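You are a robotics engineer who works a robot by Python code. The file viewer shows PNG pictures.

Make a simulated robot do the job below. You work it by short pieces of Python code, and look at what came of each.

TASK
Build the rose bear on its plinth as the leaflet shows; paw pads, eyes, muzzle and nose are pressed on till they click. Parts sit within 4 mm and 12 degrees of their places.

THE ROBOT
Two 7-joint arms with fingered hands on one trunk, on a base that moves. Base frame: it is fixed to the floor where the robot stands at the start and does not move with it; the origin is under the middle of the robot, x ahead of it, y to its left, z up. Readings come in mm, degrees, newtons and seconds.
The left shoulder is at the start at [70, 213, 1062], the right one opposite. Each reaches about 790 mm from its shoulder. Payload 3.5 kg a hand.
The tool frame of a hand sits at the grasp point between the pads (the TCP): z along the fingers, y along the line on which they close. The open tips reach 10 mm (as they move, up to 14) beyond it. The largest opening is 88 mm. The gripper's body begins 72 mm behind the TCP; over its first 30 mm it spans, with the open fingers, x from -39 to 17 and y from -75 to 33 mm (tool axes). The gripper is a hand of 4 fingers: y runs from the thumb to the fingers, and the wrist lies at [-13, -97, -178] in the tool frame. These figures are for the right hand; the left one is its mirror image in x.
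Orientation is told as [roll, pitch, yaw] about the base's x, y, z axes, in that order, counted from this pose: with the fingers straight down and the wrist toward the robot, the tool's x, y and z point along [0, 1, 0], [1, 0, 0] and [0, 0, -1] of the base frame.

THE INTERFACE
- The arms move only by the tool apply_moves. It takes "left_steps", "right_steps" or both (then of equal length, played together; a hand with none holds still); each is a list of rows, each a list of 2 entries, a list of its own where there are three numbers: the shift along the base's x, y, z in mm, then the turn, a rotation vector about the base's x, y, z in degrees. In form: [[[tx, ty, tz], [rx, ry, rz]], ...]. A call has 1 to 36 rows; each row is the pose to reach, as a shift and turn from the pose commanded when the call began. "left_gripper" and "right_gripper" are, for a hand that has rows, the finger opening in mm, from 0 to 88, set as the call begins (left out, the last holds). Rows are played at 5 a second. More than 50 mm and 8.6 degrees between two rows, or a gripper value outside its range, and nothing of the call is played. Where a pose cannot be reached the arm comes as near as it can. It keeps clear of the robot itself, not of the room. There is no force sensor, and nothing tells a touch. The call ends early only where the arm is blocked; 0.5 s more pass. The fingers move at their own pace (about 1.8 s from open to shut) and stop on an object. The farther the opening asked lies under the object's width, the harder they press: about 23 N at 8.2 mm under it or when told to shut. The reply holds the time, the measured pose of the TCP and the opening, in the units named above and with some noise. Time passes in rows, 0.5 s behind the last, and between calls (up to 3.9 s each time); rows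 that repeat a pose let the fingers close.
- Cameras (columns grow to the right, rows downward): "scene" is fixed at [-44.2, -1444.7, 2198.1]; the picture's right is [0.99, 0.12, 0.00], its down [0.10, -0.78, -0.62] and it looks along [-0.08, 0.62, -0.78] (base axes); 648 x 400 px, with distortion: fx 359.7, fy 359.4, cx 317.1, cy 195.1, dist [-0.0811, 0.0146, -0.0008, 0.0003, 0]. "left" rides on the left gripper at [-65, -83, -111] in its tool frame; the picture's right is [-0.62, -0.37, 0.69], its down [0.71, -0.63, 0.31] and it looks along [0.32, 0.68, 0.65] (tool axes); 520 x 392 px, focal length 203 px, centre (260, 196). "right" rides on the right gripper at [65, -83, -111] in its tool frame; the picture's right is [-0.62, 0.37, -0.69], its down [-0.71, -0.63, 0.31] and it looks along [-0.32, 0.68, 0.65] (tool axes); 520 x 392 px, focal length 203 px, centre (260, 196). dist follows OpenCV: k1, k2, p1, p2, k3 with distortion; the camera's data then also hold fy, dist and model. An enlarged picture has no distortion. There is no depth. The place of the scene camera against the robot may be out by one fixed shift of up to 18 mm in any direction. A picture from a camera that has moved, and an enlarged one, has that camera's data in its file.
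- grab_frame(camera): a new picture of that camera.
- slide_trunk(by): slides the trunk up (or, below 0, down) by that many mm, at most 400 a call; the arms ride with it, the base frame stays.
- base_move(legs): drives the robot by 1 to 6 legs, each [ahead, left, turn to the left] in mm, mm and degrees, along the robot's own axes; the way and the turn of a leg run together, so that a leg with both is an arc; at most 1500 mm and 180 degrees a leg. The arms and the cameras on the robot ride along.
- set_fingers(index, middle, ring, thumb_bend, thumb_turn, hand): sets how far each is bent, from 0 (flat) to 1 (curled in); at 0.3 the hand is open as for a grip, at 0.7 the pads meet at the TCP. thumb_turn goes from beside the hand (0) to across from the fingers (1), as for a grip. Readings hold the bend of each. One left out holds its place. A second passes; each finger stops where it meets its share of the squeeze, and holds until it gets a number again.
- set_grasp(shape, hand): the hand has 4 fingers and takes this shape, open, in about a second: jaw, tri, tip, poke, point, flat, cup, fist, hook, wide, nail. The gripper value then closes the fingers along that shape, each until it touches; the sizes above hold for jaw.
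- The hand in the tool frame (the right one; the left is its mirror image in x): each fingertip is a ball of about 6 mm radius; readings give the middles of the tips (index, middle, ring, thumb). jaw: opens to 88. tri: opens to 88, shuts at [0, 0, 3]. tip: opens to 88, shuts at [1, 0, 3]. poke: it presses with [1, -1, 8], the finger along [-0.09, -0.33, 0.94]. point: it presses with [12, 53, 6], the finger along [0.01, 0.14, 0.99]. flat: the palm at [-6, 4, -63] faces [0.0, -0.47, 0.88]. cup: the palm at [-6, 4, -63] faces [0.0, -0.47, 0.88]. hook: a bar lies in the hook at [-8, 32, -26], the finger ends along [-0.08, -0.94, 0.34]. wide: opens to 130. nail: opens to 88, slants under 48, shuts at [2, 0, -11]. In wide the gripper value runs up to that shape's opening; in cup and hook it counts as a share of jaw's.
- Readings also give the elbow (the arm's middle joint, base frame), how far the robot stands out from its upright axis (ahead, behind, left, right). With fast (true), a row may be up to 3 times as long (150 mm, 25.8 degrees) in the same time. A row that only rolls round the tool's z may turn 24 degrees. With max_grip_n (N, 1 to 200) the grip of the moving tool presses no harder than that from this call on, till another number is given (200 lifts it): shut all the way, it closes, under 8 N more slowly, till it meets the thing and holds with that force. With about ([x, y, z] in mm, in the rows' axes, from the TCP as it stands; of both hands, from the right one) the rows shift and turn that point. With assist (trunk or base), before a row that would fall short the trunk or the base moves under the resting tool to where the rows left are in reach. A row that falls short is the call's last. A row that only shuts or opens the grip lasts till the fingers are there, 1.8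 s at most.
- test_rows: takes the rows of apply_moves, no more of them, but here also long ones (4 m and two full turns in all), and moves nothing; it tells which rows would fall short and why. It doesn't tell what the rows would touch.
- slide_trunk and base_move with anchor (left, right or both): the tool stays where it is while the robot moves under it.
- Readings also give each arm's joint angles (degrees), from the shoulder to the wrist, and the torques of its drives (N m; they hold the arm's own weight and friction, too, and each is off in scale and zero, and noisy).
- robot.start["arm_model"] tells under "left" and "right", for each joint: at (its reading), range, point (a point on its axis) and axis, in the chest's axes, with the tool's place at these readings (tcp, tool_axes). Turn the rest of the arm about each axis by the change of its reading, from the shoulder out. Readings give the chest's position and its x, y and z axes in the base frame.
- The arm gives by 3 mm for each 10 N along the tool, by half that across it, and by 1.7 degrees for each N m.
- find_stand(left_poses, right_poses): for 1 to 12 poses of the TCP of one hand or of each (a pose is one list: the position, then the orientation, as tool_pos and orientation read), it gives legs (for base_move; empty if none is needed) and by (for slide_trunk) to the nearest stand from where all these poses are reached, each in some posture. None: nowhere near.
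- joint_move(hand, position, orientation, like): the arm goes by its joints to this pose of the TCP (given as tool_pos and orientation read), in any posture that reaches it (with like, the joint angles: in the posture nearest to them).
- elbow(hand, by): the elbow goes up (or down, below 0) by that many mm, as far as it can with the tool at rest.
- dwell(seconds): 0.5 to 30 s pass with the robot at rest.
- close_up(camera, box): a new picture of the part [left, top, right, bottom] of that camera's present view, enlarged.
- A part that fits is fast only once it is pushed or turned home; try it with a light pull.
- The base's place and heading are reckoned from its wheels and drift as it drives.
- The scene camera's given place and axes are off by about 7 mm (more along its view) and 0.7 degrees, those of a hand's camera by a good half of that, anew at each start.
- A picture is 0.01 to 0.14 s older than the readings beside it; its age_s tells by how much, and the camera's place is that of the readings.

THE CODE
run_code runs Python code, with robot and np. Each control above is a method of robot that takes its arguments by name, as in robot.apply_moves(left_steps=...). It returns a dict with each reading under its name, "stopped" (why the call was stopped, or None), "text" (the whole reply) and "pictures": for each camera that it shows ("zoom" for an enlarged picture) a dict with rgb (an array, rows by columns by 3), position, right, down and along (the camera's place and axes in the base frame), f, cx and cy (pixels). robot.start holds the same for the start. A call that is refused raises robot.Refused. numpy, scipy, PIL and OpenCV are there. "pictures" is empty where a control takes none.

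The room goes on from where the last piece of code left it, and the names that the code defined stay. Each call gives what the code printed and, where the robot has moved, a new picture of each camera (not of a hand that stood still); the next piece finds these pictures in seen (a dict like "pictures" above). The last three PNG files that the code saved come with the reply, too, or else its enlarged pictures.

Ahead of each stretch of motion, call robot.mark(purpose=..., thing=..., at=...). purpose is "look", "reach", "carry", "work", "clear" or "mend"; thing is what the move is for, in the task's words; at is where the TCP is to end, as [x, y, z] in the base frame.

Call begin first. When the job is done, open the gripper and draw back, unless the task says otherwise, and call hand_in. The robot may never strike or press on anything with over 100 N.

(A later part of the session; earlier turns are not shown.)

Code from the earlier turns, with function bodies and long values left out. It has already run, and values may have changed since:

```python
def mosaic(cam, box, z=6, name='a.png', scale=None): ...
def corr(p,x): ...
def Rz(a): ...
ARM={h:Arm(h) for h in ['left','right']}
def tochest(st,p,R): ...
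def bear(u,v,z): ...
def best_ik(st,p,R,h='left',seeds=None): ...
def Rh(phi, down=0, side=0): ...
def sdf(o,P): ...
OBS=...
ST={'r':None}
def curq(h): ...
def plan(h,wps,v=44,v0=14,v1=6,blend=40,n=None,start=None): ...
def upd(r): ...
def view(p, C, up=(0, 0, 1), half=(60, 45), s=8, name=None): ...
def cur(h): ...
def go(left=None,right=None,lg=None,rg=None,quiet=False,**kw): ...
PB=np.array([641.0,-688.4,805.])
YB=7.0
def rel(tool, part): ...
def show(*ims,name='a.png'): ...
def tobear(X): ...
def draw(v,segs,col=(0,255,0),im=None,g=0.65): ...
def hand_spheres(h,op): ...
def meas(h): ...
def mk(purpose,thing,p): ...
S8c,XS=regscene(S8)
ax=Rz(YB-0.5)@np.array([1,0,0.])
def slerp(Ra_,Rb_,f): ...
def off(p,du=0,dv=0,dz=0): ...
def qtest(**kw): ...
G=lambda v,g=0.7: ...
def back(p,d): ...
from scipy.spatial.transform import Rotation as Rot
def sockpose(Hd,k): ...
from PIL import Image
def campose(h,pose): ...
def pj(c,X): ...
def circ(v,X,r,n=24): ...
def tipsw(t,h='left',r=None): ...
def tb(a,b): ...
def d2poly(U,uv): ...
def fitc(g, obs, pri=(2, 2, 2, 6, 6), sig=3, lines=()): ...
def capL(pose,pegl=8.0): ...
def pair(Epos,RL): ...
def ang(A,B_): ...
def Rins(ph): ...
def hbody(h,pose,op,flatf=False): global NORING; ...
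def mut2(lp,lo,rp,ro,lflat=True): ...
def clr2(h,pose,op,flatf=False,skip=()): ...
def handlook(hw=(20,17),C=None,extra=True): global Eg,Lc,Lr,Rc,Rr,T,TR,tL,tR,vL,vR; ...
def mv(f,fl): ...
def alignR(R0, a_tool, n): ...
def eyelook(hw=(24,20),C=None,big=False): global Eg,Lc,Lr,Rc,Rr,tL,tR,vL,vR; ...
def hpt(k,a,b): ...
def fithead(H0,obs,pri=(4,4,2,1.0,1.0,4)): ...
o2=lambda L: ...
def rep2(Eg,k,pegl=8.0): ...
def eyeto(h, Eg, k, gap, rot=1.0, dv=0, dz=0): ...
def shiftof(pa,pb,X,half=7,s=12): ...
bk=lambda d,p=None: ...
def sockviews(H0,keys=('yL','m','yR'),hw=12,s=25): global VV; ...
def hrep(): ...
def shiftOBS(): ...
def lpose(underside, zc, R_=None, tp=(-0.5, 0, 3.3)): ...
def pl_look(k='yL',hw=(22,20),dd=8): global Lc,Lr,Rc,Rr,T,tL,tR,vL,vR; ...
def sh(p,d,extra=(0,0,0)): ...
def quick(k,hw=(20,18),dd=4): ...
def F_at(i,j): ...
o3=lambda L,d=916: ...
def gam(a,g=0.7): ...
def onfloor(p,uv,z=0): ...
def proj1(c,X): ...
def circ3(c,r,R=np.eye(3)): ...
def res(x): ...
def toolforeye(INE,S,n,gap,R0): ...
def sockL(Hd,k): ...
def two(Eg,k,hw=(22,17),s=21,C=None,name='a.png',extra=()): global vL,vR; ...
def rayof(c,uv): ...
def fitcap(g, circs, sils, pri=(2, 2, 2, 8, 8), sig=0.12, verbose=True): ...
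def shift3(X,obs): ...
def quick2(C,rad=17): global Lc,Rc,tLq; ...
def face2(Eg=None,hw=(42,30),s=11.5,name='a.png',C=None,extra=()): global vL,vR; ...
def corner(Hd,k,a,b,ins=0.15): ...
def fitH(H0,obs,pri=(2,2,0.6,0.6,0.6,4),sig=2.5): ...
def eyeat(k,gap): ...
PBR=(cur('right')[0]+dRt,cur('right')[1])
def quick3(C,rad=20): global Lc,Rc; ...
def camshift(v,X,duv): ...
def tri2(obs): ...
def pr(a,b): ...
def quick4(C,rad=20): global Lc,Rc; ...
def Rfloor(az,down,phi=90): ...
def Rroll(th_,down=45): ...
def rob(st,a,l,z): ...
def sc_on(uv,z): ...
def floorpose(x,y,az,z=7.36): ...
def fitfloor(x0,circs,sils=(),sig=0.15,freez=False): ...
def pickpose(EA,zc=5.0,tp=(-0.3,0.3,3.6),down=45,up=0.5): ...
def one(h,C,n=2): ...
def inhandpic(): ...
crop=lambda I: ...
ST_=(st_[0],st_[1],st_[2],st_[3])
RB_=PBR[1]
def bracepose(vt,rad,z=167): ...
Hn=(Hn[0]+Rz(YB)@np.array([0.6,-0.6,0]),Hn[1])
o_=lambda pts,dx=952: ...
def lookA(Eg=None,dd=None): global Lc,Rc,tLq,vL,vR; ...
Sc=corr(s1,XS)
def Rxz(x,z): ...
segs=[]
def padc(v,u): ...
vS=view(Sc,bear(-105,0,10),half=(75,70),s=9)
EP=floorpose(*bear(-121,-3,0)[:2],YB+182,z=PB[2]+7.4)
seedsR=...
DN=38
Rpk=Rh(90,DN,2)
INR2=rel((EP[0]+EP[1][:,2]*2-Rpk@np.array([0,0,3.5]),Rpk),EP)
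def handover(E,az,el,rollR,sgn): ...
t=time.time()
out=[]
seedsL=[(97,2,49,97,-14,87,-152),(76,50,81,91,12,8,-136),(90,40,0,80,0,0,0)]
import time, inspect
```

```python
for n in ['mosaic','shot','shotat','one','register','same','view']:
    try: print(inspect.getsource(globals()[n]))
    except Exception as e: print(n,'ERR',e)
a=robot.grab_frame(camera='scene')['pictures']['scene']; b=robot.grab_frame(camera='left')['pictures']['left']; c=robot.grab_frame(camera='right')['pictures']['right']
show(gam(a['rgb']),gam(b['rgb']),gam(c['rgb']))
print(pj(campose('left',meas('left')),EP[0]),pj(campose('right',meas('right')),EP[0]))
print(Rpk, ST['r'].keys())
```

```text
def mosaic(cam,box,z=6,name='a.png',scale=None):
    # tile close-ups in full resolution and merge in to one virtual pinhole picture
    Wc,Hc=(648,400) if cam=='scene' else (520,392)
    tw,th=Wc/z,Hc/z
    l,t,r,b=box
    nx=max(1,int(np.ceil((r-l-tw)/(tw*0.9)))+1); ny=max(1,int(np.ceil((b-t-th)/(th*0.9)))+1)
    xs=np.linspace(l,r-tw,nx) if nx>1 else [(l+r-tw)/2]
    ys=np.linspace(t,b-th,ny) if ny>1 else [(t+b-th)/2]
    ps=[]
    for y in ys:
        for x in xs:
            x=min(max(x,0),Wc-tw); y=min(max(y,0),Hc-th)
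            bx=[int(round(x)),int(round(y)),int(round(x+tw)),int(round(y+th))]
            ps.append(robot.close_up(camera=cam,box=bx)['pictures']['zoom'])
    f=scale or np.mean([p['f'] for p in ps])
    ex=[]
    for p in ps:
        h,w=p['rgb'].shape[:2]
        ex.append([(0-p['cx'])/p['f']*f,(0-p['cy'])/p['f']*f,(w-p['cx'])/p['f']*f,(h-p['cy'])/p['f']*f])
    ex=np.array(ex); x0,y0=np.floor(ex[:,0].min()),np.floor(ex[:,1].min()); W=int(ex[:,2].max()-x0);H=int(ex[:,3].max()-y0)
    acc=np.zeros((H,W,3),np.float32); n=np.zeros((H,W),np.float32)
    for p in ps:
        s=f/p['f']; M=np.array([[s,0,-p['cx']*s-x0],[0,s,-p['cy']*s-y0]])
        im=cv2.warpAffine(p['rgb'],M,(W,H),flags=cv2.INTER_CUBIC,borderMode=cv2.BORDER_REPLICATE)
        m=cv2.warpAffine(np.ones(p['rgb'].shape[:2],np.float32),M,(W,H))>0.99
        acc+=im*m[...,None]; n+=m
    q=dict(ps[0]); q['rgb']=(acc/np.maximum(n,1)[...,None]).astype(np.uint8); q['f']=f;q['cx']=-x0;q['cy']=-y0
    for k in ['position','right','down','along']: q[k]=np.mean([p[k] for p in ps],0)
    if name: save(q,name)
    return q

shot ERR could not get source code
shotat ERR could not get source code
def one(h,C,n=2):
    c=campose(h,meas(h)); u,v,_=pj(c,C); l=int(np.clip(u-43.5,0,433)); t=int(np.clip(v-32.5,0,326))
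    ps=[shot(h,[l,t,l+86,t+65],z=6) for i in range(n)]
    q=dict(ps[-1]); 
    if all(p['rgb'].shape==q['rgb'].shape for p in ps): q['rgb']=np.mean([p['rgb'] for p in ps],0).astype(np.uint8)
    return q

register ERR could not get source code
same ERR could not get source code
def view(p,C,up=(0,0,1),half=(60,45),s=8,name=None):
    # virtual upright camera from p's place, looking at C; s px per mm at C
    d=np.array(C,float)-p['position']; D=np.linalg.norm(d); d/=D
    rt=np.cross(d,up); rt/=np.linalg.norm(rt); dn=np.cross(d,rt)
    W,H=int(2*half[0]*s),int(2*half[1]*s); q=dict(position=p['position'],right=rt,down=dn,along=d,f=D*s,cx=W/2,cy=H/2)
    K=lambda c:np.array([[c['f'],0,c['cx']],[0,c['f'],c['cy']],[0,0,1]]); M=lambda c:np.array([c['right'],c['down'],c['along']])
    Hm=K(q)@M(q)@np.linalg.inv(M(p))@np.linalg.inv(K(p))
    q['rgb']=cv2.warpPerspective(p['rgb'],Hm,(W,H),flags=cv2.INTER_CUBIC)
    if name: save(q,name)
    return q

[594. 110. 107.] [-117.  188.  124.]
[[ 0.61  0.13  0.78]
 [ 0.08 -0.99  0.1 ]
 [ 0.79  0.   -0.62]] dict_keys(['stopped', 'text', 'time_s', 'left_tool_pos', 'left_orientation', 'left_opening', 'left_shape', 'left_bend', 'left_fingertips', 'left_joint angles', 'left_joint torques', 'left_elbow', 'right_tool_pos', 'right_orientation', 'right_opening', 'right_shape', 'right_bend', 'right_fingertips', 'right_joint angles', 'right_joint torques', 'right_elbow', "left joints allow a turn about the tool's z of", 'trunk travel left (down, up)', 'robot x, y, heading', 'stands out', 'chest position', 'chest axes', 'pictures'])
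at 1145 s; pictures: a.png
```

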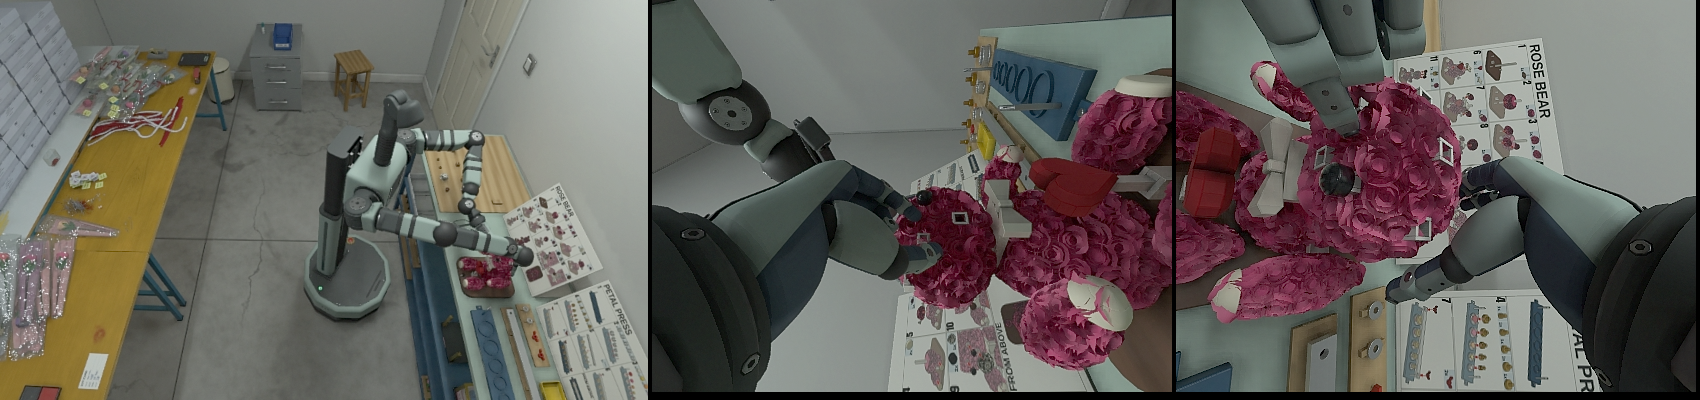

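```python
sc=corr(mosaic('scene',[440,240,548,306],z=6,name=None),XS)
v=view(sc,bear(-100,0,10),up=tuple(ax),half=(90,70),s=8)
show(G(v),draw(v,capL(EP)))
print(tobear(EP[0]))
```

```text
too large (1120, 2888, 3) scaled by 0.675207756232687
[-121.    -3.     7.4]
at 1147 s; pictures: a.png
```

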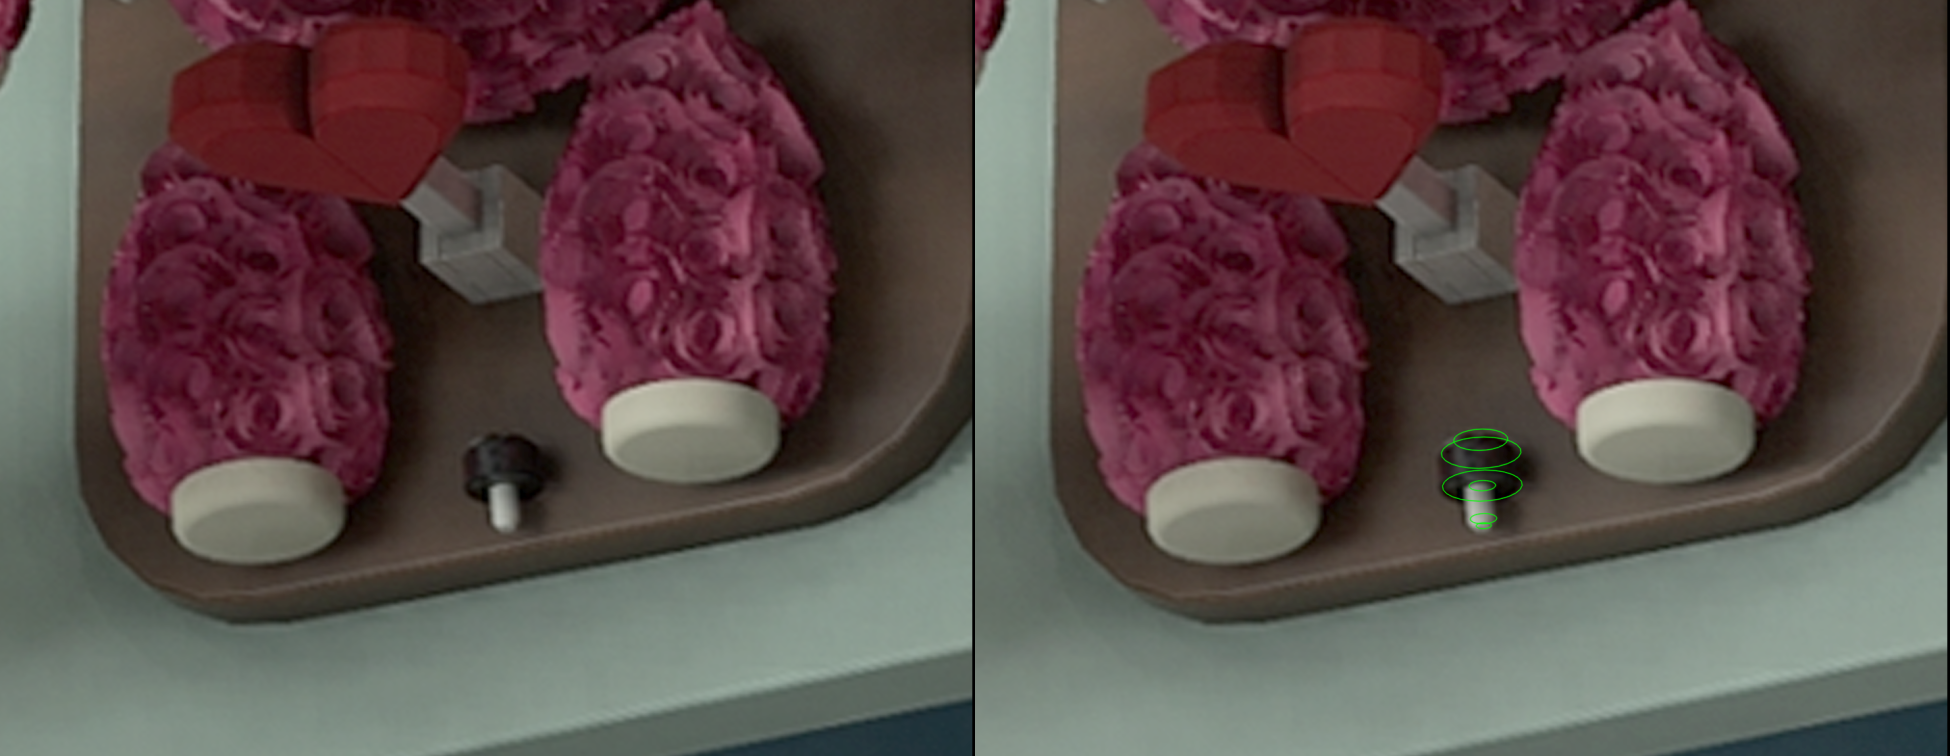

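```python
print(ARM['right'].__dict__.keys())
for j in robot.start['arm_model']['right']['joints'] if 'joints' in robot.start['arm_model']['right'] else []: print(j['range'])
print(str(robot.start['arm_model']['right'])[:900])
print(np.round(hand_spheres('right',20),1))
print(ST['r']['left_fingertips'],ST['r']['left_opening'],ST['r']['left_bend'])
print(seedsL,seedsR)
print(OBS['pad1'],OBS['legL'],OBS['plinth'],OBS['head'])
print(tobear(PBR), np.round(RB_,2))
```

```text
dict_keys(['at', 'rng', 'pt', 'ax', 'tcp', 'R'])
{'at': [163.5, -3.38, -72.1, 118.2, -58.89, -24.92, -25.97], 'range': [[-66.0, 170.0], [-23.0, 147.0], [-147.0, 147.0], [2.0, 144.0], [-84.0, 84.0], [-115.0, 115.0], [-172.0, 172.0]], 'point': [[67.4, -144.4, 0.5], [67.4, -211.9, 0.5], [92.2, -206.6, 85.3], [159.3, -221.7, 282.2], [201.9, -425.0, 199.7], [263.4, -438.3, 164.1], [296.7, -438.4, 120.3]], 'axis': [[0.0, -1.0, 0.0009], [0.9595, -0.0003, -0.2816], [0.2811, 0.0599, 0.9578], [0.908, 0.3065, -0.2856], [-0.3945, 0.3961, -0.8291], [-0.3484, -0.8994, -0.2639], [0.6049, -0.0006, -0.7963]], 'slides': [False, False, False, False, False, False, False], 'tcp': [361.0, -425.9, -13.4], 'tool_axes': [[-0.0003, 1.0, -0.001], [1.0, 0.0003, 0.0038], [0.0038, -0.001, -1.0]]}
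[[   5.    16.     3.     6.3]
 [   5.    27.   -11.     7.5]
 [   5.    29.9  -36.     8.5]
 [   5.    26.8  -50.     9. ]
 [   5.    27.   -65.    11. ]
 [   5.    15.   -80.    14. ]
 [  -9.    16.     3.     6.3]
 [  -9.    27.   -11.     7.5]
 [  -9.    29.9  -36.     8.5]
 [  -9.    26.8  -50.     9. ]
 [  -9.    27.   -65.    11. ]
 [  -9.    15.   -80.    14. ]
 [ -23.    20.   -30.     9. ]
 [ -23.    30.   -45.     9. ]
 [ -23.    27.   -65.    11. ]
 [ -23.    15.   -80.    14. ]
 [ -23.    20.   -30.     9. ]
 [ -23.    20.   -30.     9. ]
 [   0.   -16.     3.     6.5]
 [   0.   -25.   -15.     8.5]
 [   0.   -24.7  -31.     9. ]
 [   0.   -24.8  -49.    12. ]
 [  -2.   -28.   -72.    18. ]
 [  -9.   -15.   -92.    26. ]
 [ -12.   -42.  -108.    32. ]
 [ -13.   -64.  -134.    40. ]
 [ -13.   -97.  -178.    45. ]
 [  65.   -83.  -111.    19. ]]
[[0.6, 17.6, 3.4], [7.0, -2.7, -40.1], [21.1, -6.1, -46.7], [-0.5, -17.9, 1.7]] 26.4 [0.59, 0.93, 0.95, 0.58, 1.0]
[(97, 2, 49, 97, -14, 87, -152), (76, 50, 81, 91, 12, 8, -136), (90, 40, 0, 80, 0, 0, 0)] [(90, 40, 0, 80, 0, 0, 0), (60, 30, 0, 80, 0, 0, 90), (60, 30, 0, 80, 0, 0, -90), (100, 10, 45, 60, 17, -47, -90), (60, 10, 40, 90, 30, 60, 90), (60, 10, 40, 90, -30, 60, -120), (30, 30, 60, 100, 0, 60, 0)]
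('ell', array([ 525.09, -652.64,  816.59]), (4, 16, 16), np.float64(6.28513753960417)) ('ell', array([ 564.08, -646.7 ,  817.98]), (42, 26, 27), np.float64(5.323240366508528)) ('box', array([ 635.04, -686.09,  788.98]), (118, 94, 7.5), np.float64(5.323240366508528)) ('ell', array([ 654.5 , -684.77,  959.48]), (49, 56, 47), np.float64(5.323240366508528))
Traceback (most recent call last):
  File "code487", line 8, in <module>
    print(tobear(PBR), np.round(RB_,2))
          ~~~~~~^^^^^
  File "code44", line 6, in tobear
    def tobear(X): return (np.asarray(X)-PB)@Rz(YB)
                           ~~~~~~~~~~^^^
ValueError: setting an array element with a sequence. The requested array has an inhomogeneous shape after 2 dimensions. The detected shape was (2, 3) + inhomogeneous part.
at 1147 s; pictures: none, as the robot has not moved
```

```python
def padsdf(P):
    Q=tobear(P); out=[]
    for vc in (44,-46):
        dr=np.hypot(Q[:,1]-vc,Q[:,2]-20)-16; du=np.abs(Q[:,0]+123)-4
        out.append(np.where((dr<0)&(du<0),np.maximum(dr,du),np.hypot(np.maximum(dr,0),np.maximum(du,0))))
    return out
def finger_pts(h,pose,op):
    P,rr=hbody(h,pose,op)
    # densify distal parts
    ex=[];er_=[]
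    for i,j in ((0,1),(1,2)):
        for f in (0.33,0.66): ex.append(P[i]*(1-f)+P[j]*f); er_.append(rr[i]*(1-f)+rr[j]*f)
    return np.vstack([P,ex]),np.r_[rr,er_]
def pickR(EPx,phi,down,zc=2.0,up=0.5,side=None):
    a=EPx[1][:,2]; azm=np.degrees(np.arctan2(a[1],a[0]))-YB if side is None else side
    R=Rh(phi,down,azm); return (EPx[0]+a*zc+[0,0,up]-R@np.array([0,0,3.]),R)
for phi in (90,-90):
    for dn in (15,22,30,38,45):
        t=pickR(EP,phi,dn); P,rr=finger_pts('right',t,18)
        pd=[round(float((s-rr).min()),1) for s in padsdf(P)]
        o={k:round(float((sdf(OBS[k],P)-rr).min()),1) for k in ('legL','legR','plinth','table','heart')}
        m,q=best_ik(ST_,t[0],t[1],'right',seedsR)
        print(phi,dn,pd,o,round(m),None if q is None else np.round(q).astype(int))
```

```text
90 15 [4.7, -4.2] {'legL': 12.4, 'legR': 3.5, 'plinth': 1.4, 'table': 1.7, 'heart': 43.0} 18 [ 80   3  27  95 -40  97  16]
90 22 [3.8, -5.4] {'legL': 12.4, 'legR': 2.7, 'plinth': 1.4, 'table': 6.4, 'heart': 42.7} 22 [ 78  13  44 101 -12  93  22]
90 30 [2.7, -6.8] {'legL': 11.5, 'legR': 1.5, 'plinth': 1.4, 'table': 12.0, 'heart': 42.4} 24 [ 70  20  68 102  28  91  34]
90 38 [1.5, -7.1] {'legL': 10.3, 'legR': 0.2, 'plinth': 1.4, 'table': 17.6, 'heart': 42.2} 24 [58 20 91 99 57 91 37]
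90 45 [0.5, -7.0] {'legL': 9.2, 'legR': -1.0, 'plinth': 1.4, 'table': 17.9, 'heart': 42.1} 23 [ 53  24  93 103  13  92 -11]
-90 15 [4.2, 0.8] {'legL': 13.0, 'legR': 7.3, 'plinth': -3.2, 'table': 13.3, 'heart': 47.0} 28 [ 38  42 115  90  15 -20 144]
-90 22 [3.6, -0.1] {'legL': 12.6, 'legR': 7.3, 'plinth': -3.0, 'table': 13.4, 'heart': 47.0} 16 [ 50  44 100  92  11 -17 156]
-90 30 [2.8, -1.3] {'legL': 11.8, 'legR': 6.5, 'plinth': -2.7, 'table': 13.8, 'heart': 47.0} 16 [  96    5   -4   84  -68    7 -144]
-90 38 [1.9, -2.7] {'legL': 11.0, 'legR': 5.2, 'plinth': -2.3, 'table': 14.1, 'heart': 43.5} 22 [ 101    4   -4   85  -62    2 -135]
-90 45 [1.0, -4.0] {'legL': 10.2, 'legR': 4.0, 'plinth': -1.9, 'table': 14.5, 'heart': 38.7} 26 [ 103    3   -3   84  -57   -3 -128]
at 1147 s; pictures: none, as the robot has not moved
```

```python
SL,nL=sockpose(Hn,'yL')
INL0=(np.array([-0.4,0.3,9.8]),np.diag([1.,-1,-1]))
tIns=toolforeye(INL0,SL,nL,1.5,Rh(88,0))
def ikn(h,pose,q0,it=40):
    q,e,m=ARM[h].ik(*tochest(ST_,pose[0],pose[1]),q0,it=it); return np.array(q),e,m
qL0=np.array(curq('left')); qR0=np.array(curq('right'))
qIns,e,m=ikn('left',tIns,qL0); print('ins',np.round(qIns),e,m)
def handover2(tp,E,az,el,rollR,sgn,inr,zl=9.8):
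    dd=Rz(YB+az)@np.array([np.cos(np.radians(el)),0,np.sin(np.radians(el))])
    R0=alignR(Rz(az)@tp[1],inr[1][:,2],dd); RR=Rot.from_rotvec(dd*np.radians(rollR)).as_matrix()@R0
    pR=E-RR@inr[0]
    yL=np.cross(dd,RR[:,1])*sgn; yL/=np.linalg.norm(yL); RL=np.column_stack([np.cross(yL,-dd),yL,-dd]); pL=E-RL@np.array([-0.4,0.3,zl])
    return (pL,RL),(pR,RR)
res=[]
t0=time.time()
for phi,dn,qs in ((90,15,[80,3,27,95,-40,97,16]),(-90,18,[92,6,-4,83,-72,10,-152])):
    tp=pickR(EP,phi,dn); inr=rel(tp,EP); qp,e,m=ikn('right',tp,qs); print(phi,np.round(qp),e,m)
    for Eb in ((-140,60,130),(-130,140,130)):
        E=bear(*Eb)
        for az in (30,60,90,120):
            for el in (0,30,60):
                for roll in (-90,-45,0,45,90):
                    lp,rp=handover2(tp,E,az,el,roll,1,inr)
                    cR_=clr2('right',rp,12)
                    if cR_[0]<8: continue
                    qr,e,mr=ikn('right',rp,qp,25)
                    if e>2 or mr<12: continue
                    for sgn in (1,-1):
                        lp,rp=handover2(tp,E,az,el,roll,sgn,inr)
                        cL_=clr2('left',lp,24)
                        if cL_[0]<8: continue
                        ql,e,ml=ikn('left',lp,qIns,25)
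                        if e>2 or ml<12: continue
                        cost=ang(tp[1],rp[1])+ang(lp[1],tIns[1])+0.5*ang(rp[1],RB_)+0.5*ang(lp[1],cur('left')[1])
                        res.append((round(cost),phi,Eb,az,el,roll,sgn,round(mr),round(ml),cR_,cL_,mut2(lp,22,rp,12,False)[0],np.round(qr).astype(int).tolist(),np.round(ql).astype(int).tolist()))
print(time.time()-t0,len(res))
for r in sorted(res)[:30]: print(r)
```

```text
ins [ 106.    4.   43.  107.    9.   87. -122.] 0.03340137232498809 26.877392402259176
90 [ 80.   4.  30.  96. -31.  97.  22.] 0.048880075602915025 18.30589707843596
-90 [  89.   14.    6.   82.  -70.    4. -161.] 0.08926183094914143 11.480068804663347
4.2313783168792725 8
(320, -90, (-130, 140, 130), 30, 0, 45, 1, 17, 20, (39.7, 'pad1'), (23.2, 'table'), 6.3, [77, 20, 45, 76, -67, -35, -126], [44, 30, 100, 53, -64, -80, -15])
(336, 90, (-140, 60, 130), 60, 30, 45, -1, 13, 41, (18.4, 'pad1'), (39.8, 'pad1'), 5.6, [95, 17, 11, 91, -71, -1, 48], [90, 42, 43, 103, -43, -8, -62])
(336, 90, (-130, 140, 130), 60, 30, 45, -1, 17, 32, (18.8, 'pad1'), (67.3, 'pad1'), 5.6, [95, 9, 16, 97, -67, 10, 44], [99, 50, 26, 108, -52, -16, -62])
(360, 90, (-130, 140, 130), 30, 0, 45, -1, 21, 20, (41.1, 'pad1'), (23.2, 'table'), 5.6, [60, 27, 106, 123, 47, 57, 48], [44, 30, 100, 53, -64, -80, -15])
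(384, -90, (-130, 140, 130), 30, 0, 90, 1, 13, 27, (39.7, 'pad1'), (46.7, 'armL'), 6.3, [49, 18, 74, 68, -71, -39, -95], [43, 51, 120, 87, 25, -49, -44])
(424, 90, (-130, 140, 130), 30, 0, 90, -1, 22, 27, (37.9, 'pad1'), (46.7, 'armL'), 5.6, [51, 29, 125, 112, 58, 19, 72], [43, 51, 120, 87, 25, -49, -44])
(433, 90, (-140, 60, 130), 60, 0, 90, -1, 35, 36, (27.2, 'pad1'), (16.7, 'armL'), 5.6, [82, 35, 89, 84, 49, -36, 46], [47, 51, 94, 108, -20, -4, -34])
(433, 90, (-130, 140, 130), 60, 0, 90, -1, 28, 31, (26.1, 'pad1'), (57.4, 'pad1'), 5.6, [73, 26, 103, 88, 56, -22, 49], [57, 64, 76, 113, -31, -12, -29])
at 1147 s; pictures: none, as the robot has not moved
```

```python
def bestq(h,pose,seeds):
    out=[]
    for s in seeds:
        q,e,m=ikn(h,pose,s,30)
        if e<2: out.append((m,q))
    return max(out,key=lambda x:x[0]) if out else (-1,None)
res=[]; t0=time.time()
tp=pickR(EP,-90,18); inr=rel(tp,EP)
sR=[[89,14,6,82,-70,4,-161],[77,20,45,76,-67,-35,-126],[60,30,60,90,0,0,-90],[60,30,60,90,0,0,0]]
sL=[qIns,[99,50,26,108,-52,-16,-62],[70,60,70,110,0,0,-90]]
for Eb in ((-140,60,130),(-130,140,130)):
    E=bear(*Eb)
    for az in (20,45,70,95,120):
        for el in (-20,5,30,55,80):
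            for roll in (-30,0,30,60,90,120,150):
                lp,rp=handover2(tp,E,az,el,roll,1,inr)
                cR_=clr2('right',rp,12)
                if cR_[0]<8: continue
                mr,qr=bestq('right',rp,sR)
                if mr<14: continue
                for sgn in (1,-1):
                    lp,rp=handover2(tp,E,az,el,roll,sgn,inr)
                    cL_=clr2('left',lp,24)
                    if cL_[0]<8: continue
                    ml,ql=bestq('left',lp,sL)
                    if ml<14: continue
                    cost=ang(tp[1],rp[1])+ang(lp[1],tIns[1])+0.5*ang(rp[1],RB_)+0.5*ang(lp[1],cur('left')[1])
                    res.append((round(cost),Eb,az,el,roll,sgn,round(mr),round(ml),cR_,cL_,mut2(lp,22,rp,12,False)[0],np.round(qr).astype(int).tolist(),np.round(ql).astype(int).tolist()))
print(time.time()-t0,len(res))
for r in sorted(res)[:30]: print(r)
```

```text
13.694632768630981 66
(285, (-140, 60, 130), 70, 30, -30, 1, 29, 51, (11.1, 'pad2'), (36.8, 'armL'), 6.3, [78, 21, 78, 54, 46, -86, 85], [77, 39, 67, 82, -29, -55, -121])
(290, (-140, 60, 130), 45, 5, 0, 1, 32, 20, (33.4, 'pad2'), (14.5, 'armL'), 6.3, [70, 32, 103, 74, 52, -58, 132], [47, 16, 113, 44, -27, -95, -88])
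(290, (-130, 140, 130), 45, 5, 0, 1, 32, 19, (25.2, 'pad2'), (20.9, 'table'), 6.3, [64, 27, 107, 82, 47, -45, 140], [41, 29, 117, 56, -31, -96, -83])
(291, (-140, 60, 130), 45, 30, -30, 1, 47, 19, (27.1, 'pad2'), (30.9, 'armL'), 6.3, [59, 43, 100, 90, 20, -47, 113], [71, 21, 81, 48, -23, -96, -116])
(291, (-130, 140, 130), 45, 30, -30, 1, 48, 19, (19.5, 'pad2'), (60.3, 'pad1'), 6.3, [57, 35, 99, 96, 17, -34, 114], [71, 35, 79, 61, -25, -96, -116])
(297, (-140, 60, 130), 20, 55, 0, 1, 20, 23, (8.0, 'table'), (12.3, 'earsL'), 6.3, [33, 28, 127, 75, 24, -67, 104], [89, 14, 60, 49, -1, -92, -112])
(297, (-130, 140, 130), 45, -20, 30, -1, 39, 30, (36.9, 'pad2'), (58.8, 'armL'), 6.5, [91, 19, 52, 77, -31, -55, -133], [87, 36, 55, 70, 4, -85, 80])
(299, (-140, 60, 130), 70, 5, -30, 1, 30, 32, (29.3, 'armR'), (33.8, 'armL'), 6.3, [90, 22, 74, 65, 54, -69, 96], [49, 27, 95, 59, -52, -77, -109])
(299, (-130, 140, 130), 70, 5, -30, 1, 33, 30, (21.4, 'bow'), (34.0, 'table'), 6.3, [85, 18, 85, 72, 51, -56, 106], [43, 39, 101, 68, -54, -82, -106])
(302, (-130, 140, 130), 20, -20, 0, -1, 28, 22, (57.2, 'pad1'), (44.9, 'pad1'), 6.5, [120, 5, 22, 104, -40, -11, -141], [88, 27, 50, 58, 0, -93, 52])
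(306, (-140, 60, 130), 45, 5, 30, 1, 32, 43, (22.5, 'pad2'), (23.9, 'armL'), 6.3, [65, 24, 77, 55, -52, -82, -129], [47, 29, 97, 64, -41, -64, -59])
(306, (-130, 140, 130), 45, 5, 30, 1, 30, 38, (9.5, 'pad2'), (27.3, 'table'), 6.3, [71, 18, 63, 64, -54, -65, -135], [43, 41, 99, 71, -46, -69, -55])
(312, (-140, 60, 130), 45, -20, 0, -1, 25, 57, (40.9, 'pad1'), (18.9, 'armL'), 6.5, [109, 11, 17, 74, -59, -52, -138], [87, 34, 54, 78, -13, -58, 72])
(312, (-130, 140, 130), 45, -20, 0, -1, 25, 53, (42.8, 'pad2'), (53.7, 'pad1'), 6.5, [112, 2, 20, 81, -53, -42, -139], [92, 45, 46, 85, -14, -62, 67])
(314, (-130, 140, 130), 20, 5, 0, -1, 16, 42, (50.5, 'pad1'), (54.1, 'pad1'), 6.5, [54, 37, 108, 108, 23, -12, 156], [110, 23, 33, 76, 10, -73, 44])
(323, (-140, 60, 130), 20, 30, 60, 1, 23, 57, (14.4, 'table'), (20.5, 'head'), 6.3, [33, 10, 123, 49, -50, -92, -131], [74, 34, 88, 72, 16, -58, -72])
(324, (-140, 60, 130), 20, 55, -30, -1, 41, 32, (35.3, 'pad1'), (40.8, 'armL'), 6.5, [34, 39, 106, 94, -15, -38, 102], [129, 9, 41, 100, 30, -19, 29])
(324, (-130, 140, 130), 20, 55, -30, -1, 45, 31, (37.1, 'table'), (58.1, 'pad1'), 6.5, [34, 30, 102, 96, -16, -29, 96], [136, 19, 32, 113, 26, -16, 24])
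(324, (-130, 140, 130), 45, 5, 30, -1, 30, 44, (9.5, 'pad2'), (70.1, 'pad1'), 6.5, [71, 18, 63, 64, -54, -65, -135], [109, 31, 39, 82, 16, -71, 80])
(327, (-140, 60, 130), 70, -20, 0, -1, 18, 41, (38.0, 'armR'), (29.2, 'pad1'), 6.5, [90, 9, 48, 46, -48, -97, -144], [92, 44, 47, 103, -20, -21, 75])
(327, (-130, 140, 130), 20, -20, -30, -1, 17, 39, (60.8, 'pad1'), (42.8, 'pad1'), 6.5, [133, -6, 23, 109, -25, -6, -153], [83, 37, 54, 68, -21, -76, 45])
(327, (-130, 140, 130), 70, -20, 0, -1, 24, 36, (28.1, 'bow'), (64.3, 'armL'), 6.5, [94, 1, 42, 52, -48, -84, -142], [98, 56, 38, 108, -20, -29, 70])
(329, (-140, 60, 130), 20, 30, -30, -1, 33, 41, (37.0, 'pad1'), (21.2, 'armL'), 6.5, [52, 50, 96, 111, -3, -12, 118], [119, 18, 37, 90, 11, -37, 28])
(329, (-130, 140, 130), 20, 30, -30, -1, 31, 44, (51.1, 'pad1'), (52.3, 'armL'), 6.5, [49, 39, 95, 113, -4, 0, 114], [126, 28, 28, 100, 9, -37, 22])
(330, (-130, 140, 130), 20, 5, 30, -1, 21, 19, (44.6, 'pad1'), (16.1, 'head'), 6.5, [85, 21, 36, 91, -63, -21, -151], [105, 9, 27, 59, 20, -96, 56])
(334, (-130, 140, 130), 20, 5, -30, -1, 26, 57, (56.6, 'pad1'), (47.3, 'armL'), 6.5, [67, 36, 98, 118, 27, 13, 146], [109, 34, 33, 85, -7, -57, 29])
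(336, (-140, 60, 130), 20, 30, 0, -1, 33, 29, (38.2, 'pad1'), (23.7, 'armL'), 6.5, [41, 42, 114, 95, 10, -42, 134], [118, 6, 37, 77, 26, -56, 47])
(336, (-130, 140, 130), 20, 5, 60, 1, 27, 38, (40.9, 'pad1'), (39.8, 'armL'), 6.3, [57, 25, 69, 81, -57, -38, -134], [56, 39, 91, 65, -26, -77, -35])
(336, (-130, 140, 130), 20, 30, 0, -1, 37, 40, (44.7, 'pad1'), (56.5, 'pad1'), 6.5, [40, 34, 110, 99, 8, -30, 132], [125, 17, 30, 91, 24, -52, 42])
(337, (-140, 60, 130), 45, 5, 0, -1, 32, 51, (33.4, 'pad2'), (23.7, 'armL'), 6.5, [70, 32, 103, 74, 52, -58, 132], [109, 28, 43, 89, 6, -46, 69])
at 1147 s; pictures: none, as the robot has not moved
```

```python
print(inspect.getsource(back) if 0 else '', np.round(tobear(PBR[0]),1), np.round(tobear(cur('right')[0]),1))
tp=pickR(EP,-90,18,zc=2.5,side=0); inr=rel(tp,EP)
for Eb,az,el,roll in (((-140,60,130),45,5,30),((-140,60,110),45,15,30),((-140,60,130),35,20,45),((-150,60,130),30,30,45),((-150,40,130),30,45,60)):
    lp,rp=handover2(tp,bear(*Eb),az,el,roll,1,inr)
    mr,qr=bestq('right',rp,[[89,14,6,82,-70,4,-161],[65,24,77,55,-52,-82,-129]]); ml,ql=bestq('left',lp,[[47,29,97,64,-41,-64,-59],qIns])
    lw=back(lp,40); c=campose('left',lw); cr_=campose('right',rp)
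    print(Eb,az,el,roll,round(mr),np.round(qr) if qr is not None else None,round(ml),np.round(ql) if ql is not None else None,clr2('left',lp,24),clr2('right',rp,12))
    print('   Lcam',np.round(tobear(c['position'])),pj(c,EP[0]),'Rcam',np.round(tobear(cr_['position'])),'angle',np.round(np.degrees(np.arccos(((c['position']-bear(*Eb))@(cr_['position']-bear(*Eb)))/np.linalg.norm(c['position']-bear(*Eb))/np.linalg.norm(cr_['position']-bear(*Eb))))),'turns',round(ang(tp[1],rp[1])),round(ang(lp[1],tIns[1])),round(ang(lp[1],cur('left')[1])))
print(np.round(tobear(campose('left',cur('left'))['position'])))
wR=[off(PBR,5,-3,0),off(PBR,-3,-34,4),off(PBR,-46,-72,30),(off(PBR,-160,-85,45)[0],slerp(RB_,tp[1],0.15)),(bear(-185,-40,110),slerp(RB_,tp[1],0.7)),back(tp,60)]
pRr=plan('right',wR); print(len(pRr)); print(qtest(right=pRr))
print([clr2('right',p,88) for p in pRr])
```

```text
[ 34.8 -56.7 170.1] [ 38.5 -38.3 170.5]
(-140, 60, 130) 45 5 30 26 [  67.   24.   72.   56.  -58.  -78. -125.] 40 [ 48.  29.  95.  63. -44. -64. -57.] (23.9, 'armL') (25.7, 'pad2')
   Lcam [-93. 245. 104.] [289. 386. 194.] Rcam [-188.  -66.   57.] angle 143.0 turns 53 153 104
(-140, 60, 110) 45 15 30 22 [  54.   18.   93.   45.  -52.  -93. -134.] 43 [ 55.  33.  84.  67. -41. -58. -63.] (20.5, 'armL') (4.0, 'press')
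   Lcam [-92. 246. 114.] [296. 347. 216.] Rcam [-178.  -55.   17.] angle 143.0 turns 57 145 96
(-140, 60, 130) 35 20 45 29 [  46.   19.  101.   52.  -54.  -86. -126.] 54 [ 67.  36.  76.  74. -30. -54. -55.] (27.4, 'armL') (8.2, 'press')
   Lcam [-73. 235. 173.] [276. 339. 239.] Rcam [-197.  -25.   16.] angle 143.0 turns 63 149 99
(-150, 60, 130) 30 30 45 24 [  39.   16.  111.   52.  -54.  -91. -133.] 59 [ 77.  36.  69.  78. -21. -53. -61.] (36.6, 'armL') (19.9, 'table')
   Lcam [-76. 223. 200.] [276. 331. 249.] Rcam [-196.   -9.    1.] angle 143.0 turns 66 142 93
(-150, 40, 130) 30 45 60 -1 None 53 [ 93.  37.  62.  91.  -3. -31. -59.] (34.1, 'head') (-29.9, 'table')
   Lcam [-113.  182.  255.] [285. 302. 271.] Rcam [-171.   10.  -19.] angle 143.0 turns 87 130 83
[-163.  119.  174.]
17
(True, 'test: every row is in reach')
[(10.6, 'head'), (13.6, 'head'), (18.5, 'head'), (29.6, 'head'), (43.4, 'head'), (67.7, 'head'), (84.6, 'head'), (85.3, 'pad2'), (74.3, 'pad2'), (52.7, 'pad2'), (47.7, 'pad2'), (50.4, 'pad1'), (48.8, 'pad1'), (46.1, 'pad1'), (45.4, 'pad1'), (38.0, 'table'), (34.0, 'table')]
at 1149 s; pictures: scene
```

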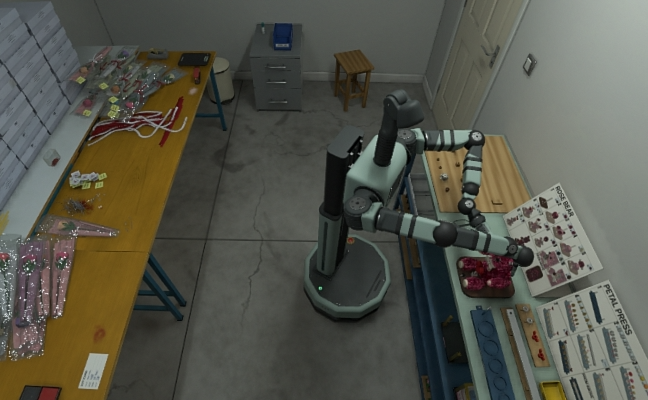

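```python
HO=dict(E=bear(-145,70,140),az=42,el=12,roll=35)
lpH,rpH=handover2(tp,HO['E'],HO['az'],HO['el'],HO['roll'],1,inr)
print(bestq('right',rpH,[[89,14,6,82,-70,4,-161],[65,24,77,55,-52,-82,-129]]),bestq('left',lpH,[[47,29,97,64,-41,-64,-59]]),clr2('left',lpH,24),clr2('right',rpH,12))
LW=back(lpH,45)
c0=cur('left')
wL=[off(c0,-25,3,3),(bear(-100,60,190),slerp(c0[1],LW[1],0.35)),(off(LW,0,5,20)[0],slerp(c0[1],LW[1],0.8)),LW]
look1=off(back(tp,62),0,0,4)
wR=[off(PBR,5,-3,0),off(PBR,-3,-34,4),off(PBR,-46,-72,30),(off(PBR,-160,-85,45)[0],slerp(RB_,tp[1],0.15)),(bear(-190,-45,110),slerp(RB_,tp[1],0.7)),look1]
pRr=plan('right',wR); pLl=plan('left',wL); n=max(len(pRr),len(pLl)); print(len(pRr),len(pLl))
pRr=plan('right',wR,n=n); pLl=plan('left',wL,n=n)
print(qtest(left=pLl,right=pRr))
print([clr2('left',p,24) for p in pLl]); print([clr2('right',p,88) for p in pRr]); print([mut2(a,24,b,88,False)[0] for a,b in zip(pLl,pRr)])
print(qtest(right=pRr+plan('right',[tp],start=look1)))
pH=plan('right',[off(tp,-4,0,14),(bear(-165,20,90),slerp(tp[1],rpH[1],0.5)),rpH],start=tp)
print([clr2('right',p,12) for p in pH]); print(qtest(right=pRr+plan('right',[tp],start=look1)+pH))
```

```text
(np.float64(24.829194196217237), array([  60.52,   24.8 ,   79.24,   59.15,  -59.17,  -76.29, -126.21])) (np.float64(44.36785063401042), array([ 57.8 ,  36.76,  83.57,  74.24, -39.63, -55.52, -57.7 ])) (35.8, 'armL') (30.3, 'pad2')
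17 17
(True, 'test: every row is in reach')
[(14.6, 'head'), (28.4, 'head'), (36.7, 'head'), (45.5, 'head'), (54.6, 'head'), (63.4, 'head'), (68.2, 'armL'), (65.9, 'armL'), (64.4, 'armL'), (63.9, 'armL'), (64.4, 'armL'), (65.2, 'armL'), (62.8, 'armL'), (57.5, 'armL'), (52.5, 'armL'), (49.0, 'armL'), (47.4, 'armL')]
[(10.6, 'head'), (13.6, 'head'), (18.5, 'head'), (29.6, 'head'), (43.4, 'head'), (67.7, 'head'), (85.1, 'head'), (85.5, 'pad2'), (74.9, 'pad2'), (51.7, 'pad2'), (49.6, 'pad2'), (54.5, 'pad1'), (53.0, 'pad1'), (49.3, 'pad1'), (47.9, 'pad1'), (42.8, 'table'), (39.0, 'table')]
[50.0, 75.5, 114.1, 133.4, 126.0, 122.8, 122.0, 115.1, 108.2, 107.4, 113.0, 122.8, 125.9, 126.5, 129.0, 130.9, 132.0]
(True, 'test: every row is in reach')
[(5.8, 'pad1'), (4.3, 'pad1'), (13.1, 'pad2'), (22.8, 'pad1'), (30.6, 'pad1'), (32.5, 'pad1'), (32.1, 'pad1'), (34.5, 'pad1'), (36.3, 'pad1'), (32.5, 'pad2'), (30.3, 'pad2')]
(True, 'test: every row is in reach')
at 1153 s; pictures: scene
```

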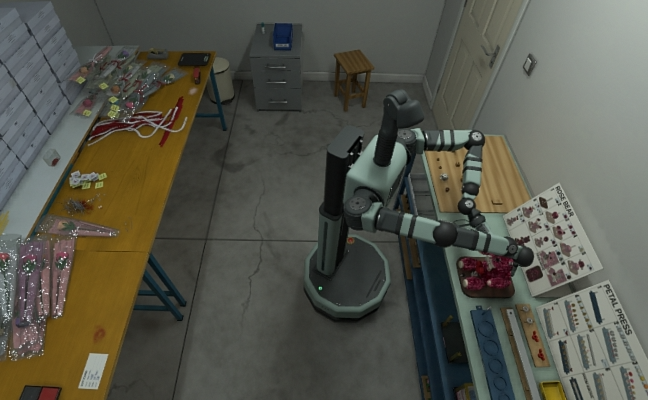

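```python
mk('mend','eye (fallen on the plinth)',look1[0])
r=go(left=pLl,right=pRr)
r=upd(robot.set_grasp(shape='tip',hand='right'))
print(ST['r']['right_fingertips'],ST['r']['right_opening'],np.round(curq('right')))
```

```text
t 1157.9 left [ 535.93 -589.52  947.  ] [-69.8, -53.1, -60.1] err [ 0.31 -0.45 -0.41] [-0.05 -0.01 -0.22] open 26.4 q [56, 40, 89, 72, -39, -62, -55] chest 1145.3
t 1157.9 right [ 472.17 -705.04  827.8 ] [-72.1, 0.1, 94.6] err [ 1.47 -0.71 -0.67] [-0.09 -0.11  0.09] open 81.5 q [94, 14, -5, 99, -81, 9, -173] chest 1145.3
[[0.1, 49.4, 2.3], [-7.3, -3.2, -37.9], [-21.1, -5.7, -42.7], [-0.3, -50.0, 1.5]] 76.9 [  94.   14.   -5.  100.  -81.    9. -173.]
at 1159 s; pictures: scene, right, left
```

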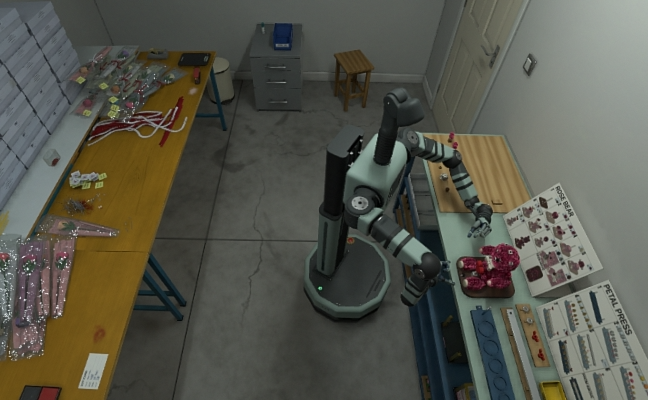

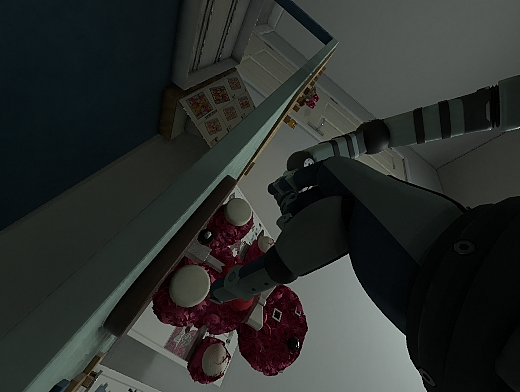

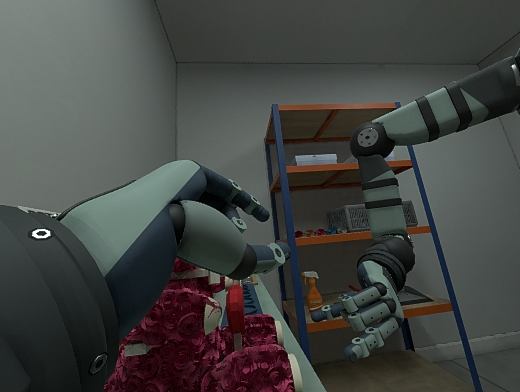

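```python
Rc=one('right',EP[0]); sc=corr(mosaic('scene',[425,245,533,311],z=6,name=None),XS)
vR=view(Rc,EP[0],half=(30,24),s=15); vS=view(sc,bear(-140,0,15),up=tuple(ax),half=(70,56),s=6.43)
tR=meas('right'); tips=tipsw(tR,'right')
seg=capL(EP)
show(G(vR,0.5),G(vS)); 
a=np.hstack([G(vR,0.5),G(vS)]); b=np.hstack([draw(vR,seg,g=0.5),draw(vS,seg+circ(vS,tips[0],5.6)+circ(vS,tips[3],7.2))])
Image.fromarray(np.vstack([a,b])).save('a.png'); print(a.shape, np.round(tobear(Rc['position'])))
```

```text
(720, 1800, 3) [-306.  -93.    3.]
at 1162 s; pictures: a.png
```

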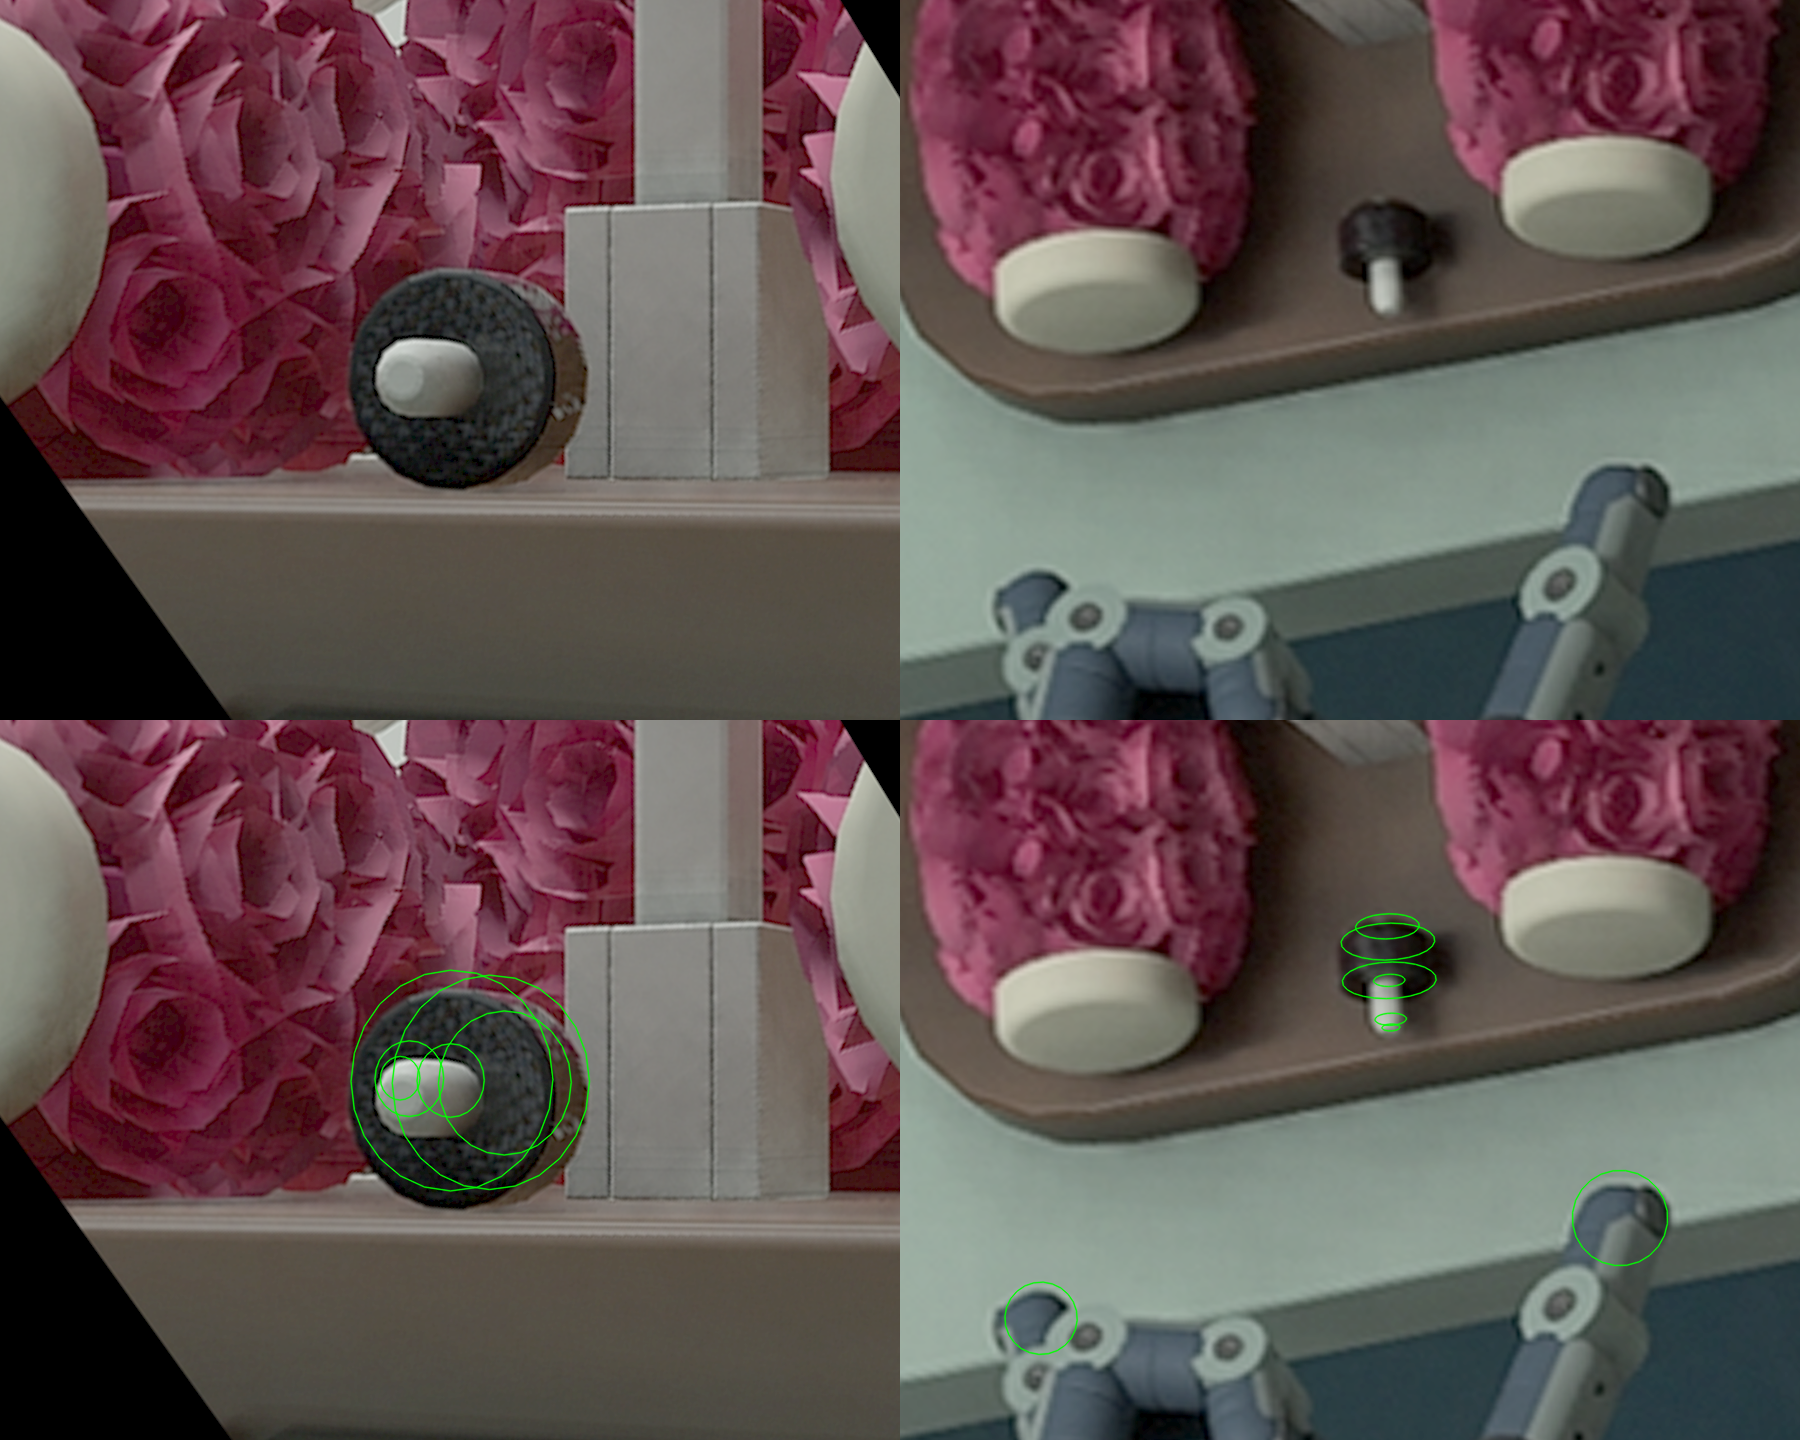

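```python
dE=shift3(EP[0],[(vR,(-0.5,18)),(vS,(0,-7))]); print(np.round(Rz(-YB)@dE,2))
EPr=(EP[0]+dE,EP[1])
tp=pickR(EPr,-90,18,zc=2.8,side=0,up=0.4); look2=back(tp,18)
mk('mend','eye (fallen on the plinth)',tp[0])
r=go(right=plan('right',[look2],n=9),rg=20,max_grip_n=4)
def lookP():
    global Rc,sc,vR,vS
    Rc=one('right',EPr[0]); sc=corr(mosaic('scene',[425,245,533,311],z=6,name=None),XS)
    vR=view(Rc,EPr[0],half=(30,24),s=15); vS=view(sc,bear(-128,-3,10),up=tuple(ax),half=(50,40),s=9)
    tips=tipsw(meas('right'),'right'); seg=capL(EPr)
    a=np.hstack([G(vR,0.5),G(vS)]); b=np.hstack([draw(vR,seg+circ(vR,tips[0],5.6)+circ(vR,tips[3],7.2),g=0.5),draw(vS,seg+circ(vS,tips[0],5.6)+circ(vS,tips[3],7.2))])
    Image.fromarray(np.vstack([a,b])).save('a.png'); print(ST['r']['right_fingertips'],[np.round((t-EPr[0])@Rz(YB),1) for t in (tips[0],tips[3])])
lookP()
```

```text
[ 1.6   0.68 -1.15]
t 1165.1 right [ 514.32 -701.04  811.  ] [-72.1, 0.1, 94.6] err [ 0.11 -1.46  1.38] [-0.09 -0.11  0.09] open 20.7 q [90, 16, 5, 89, -70, 6, -166] chest 1143.9
[[0.1, 15.7, 3.3], [-7.3, -3.5, -39.9], [-21.2, -5.9, -45.5], [-0.3, -17.8, 2.8]] [array([-14.1,  14.3,   7.1]), array([-14.4, -19.2,   7.7])]
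at 1165 s; pictures: scene, right, a.png
```

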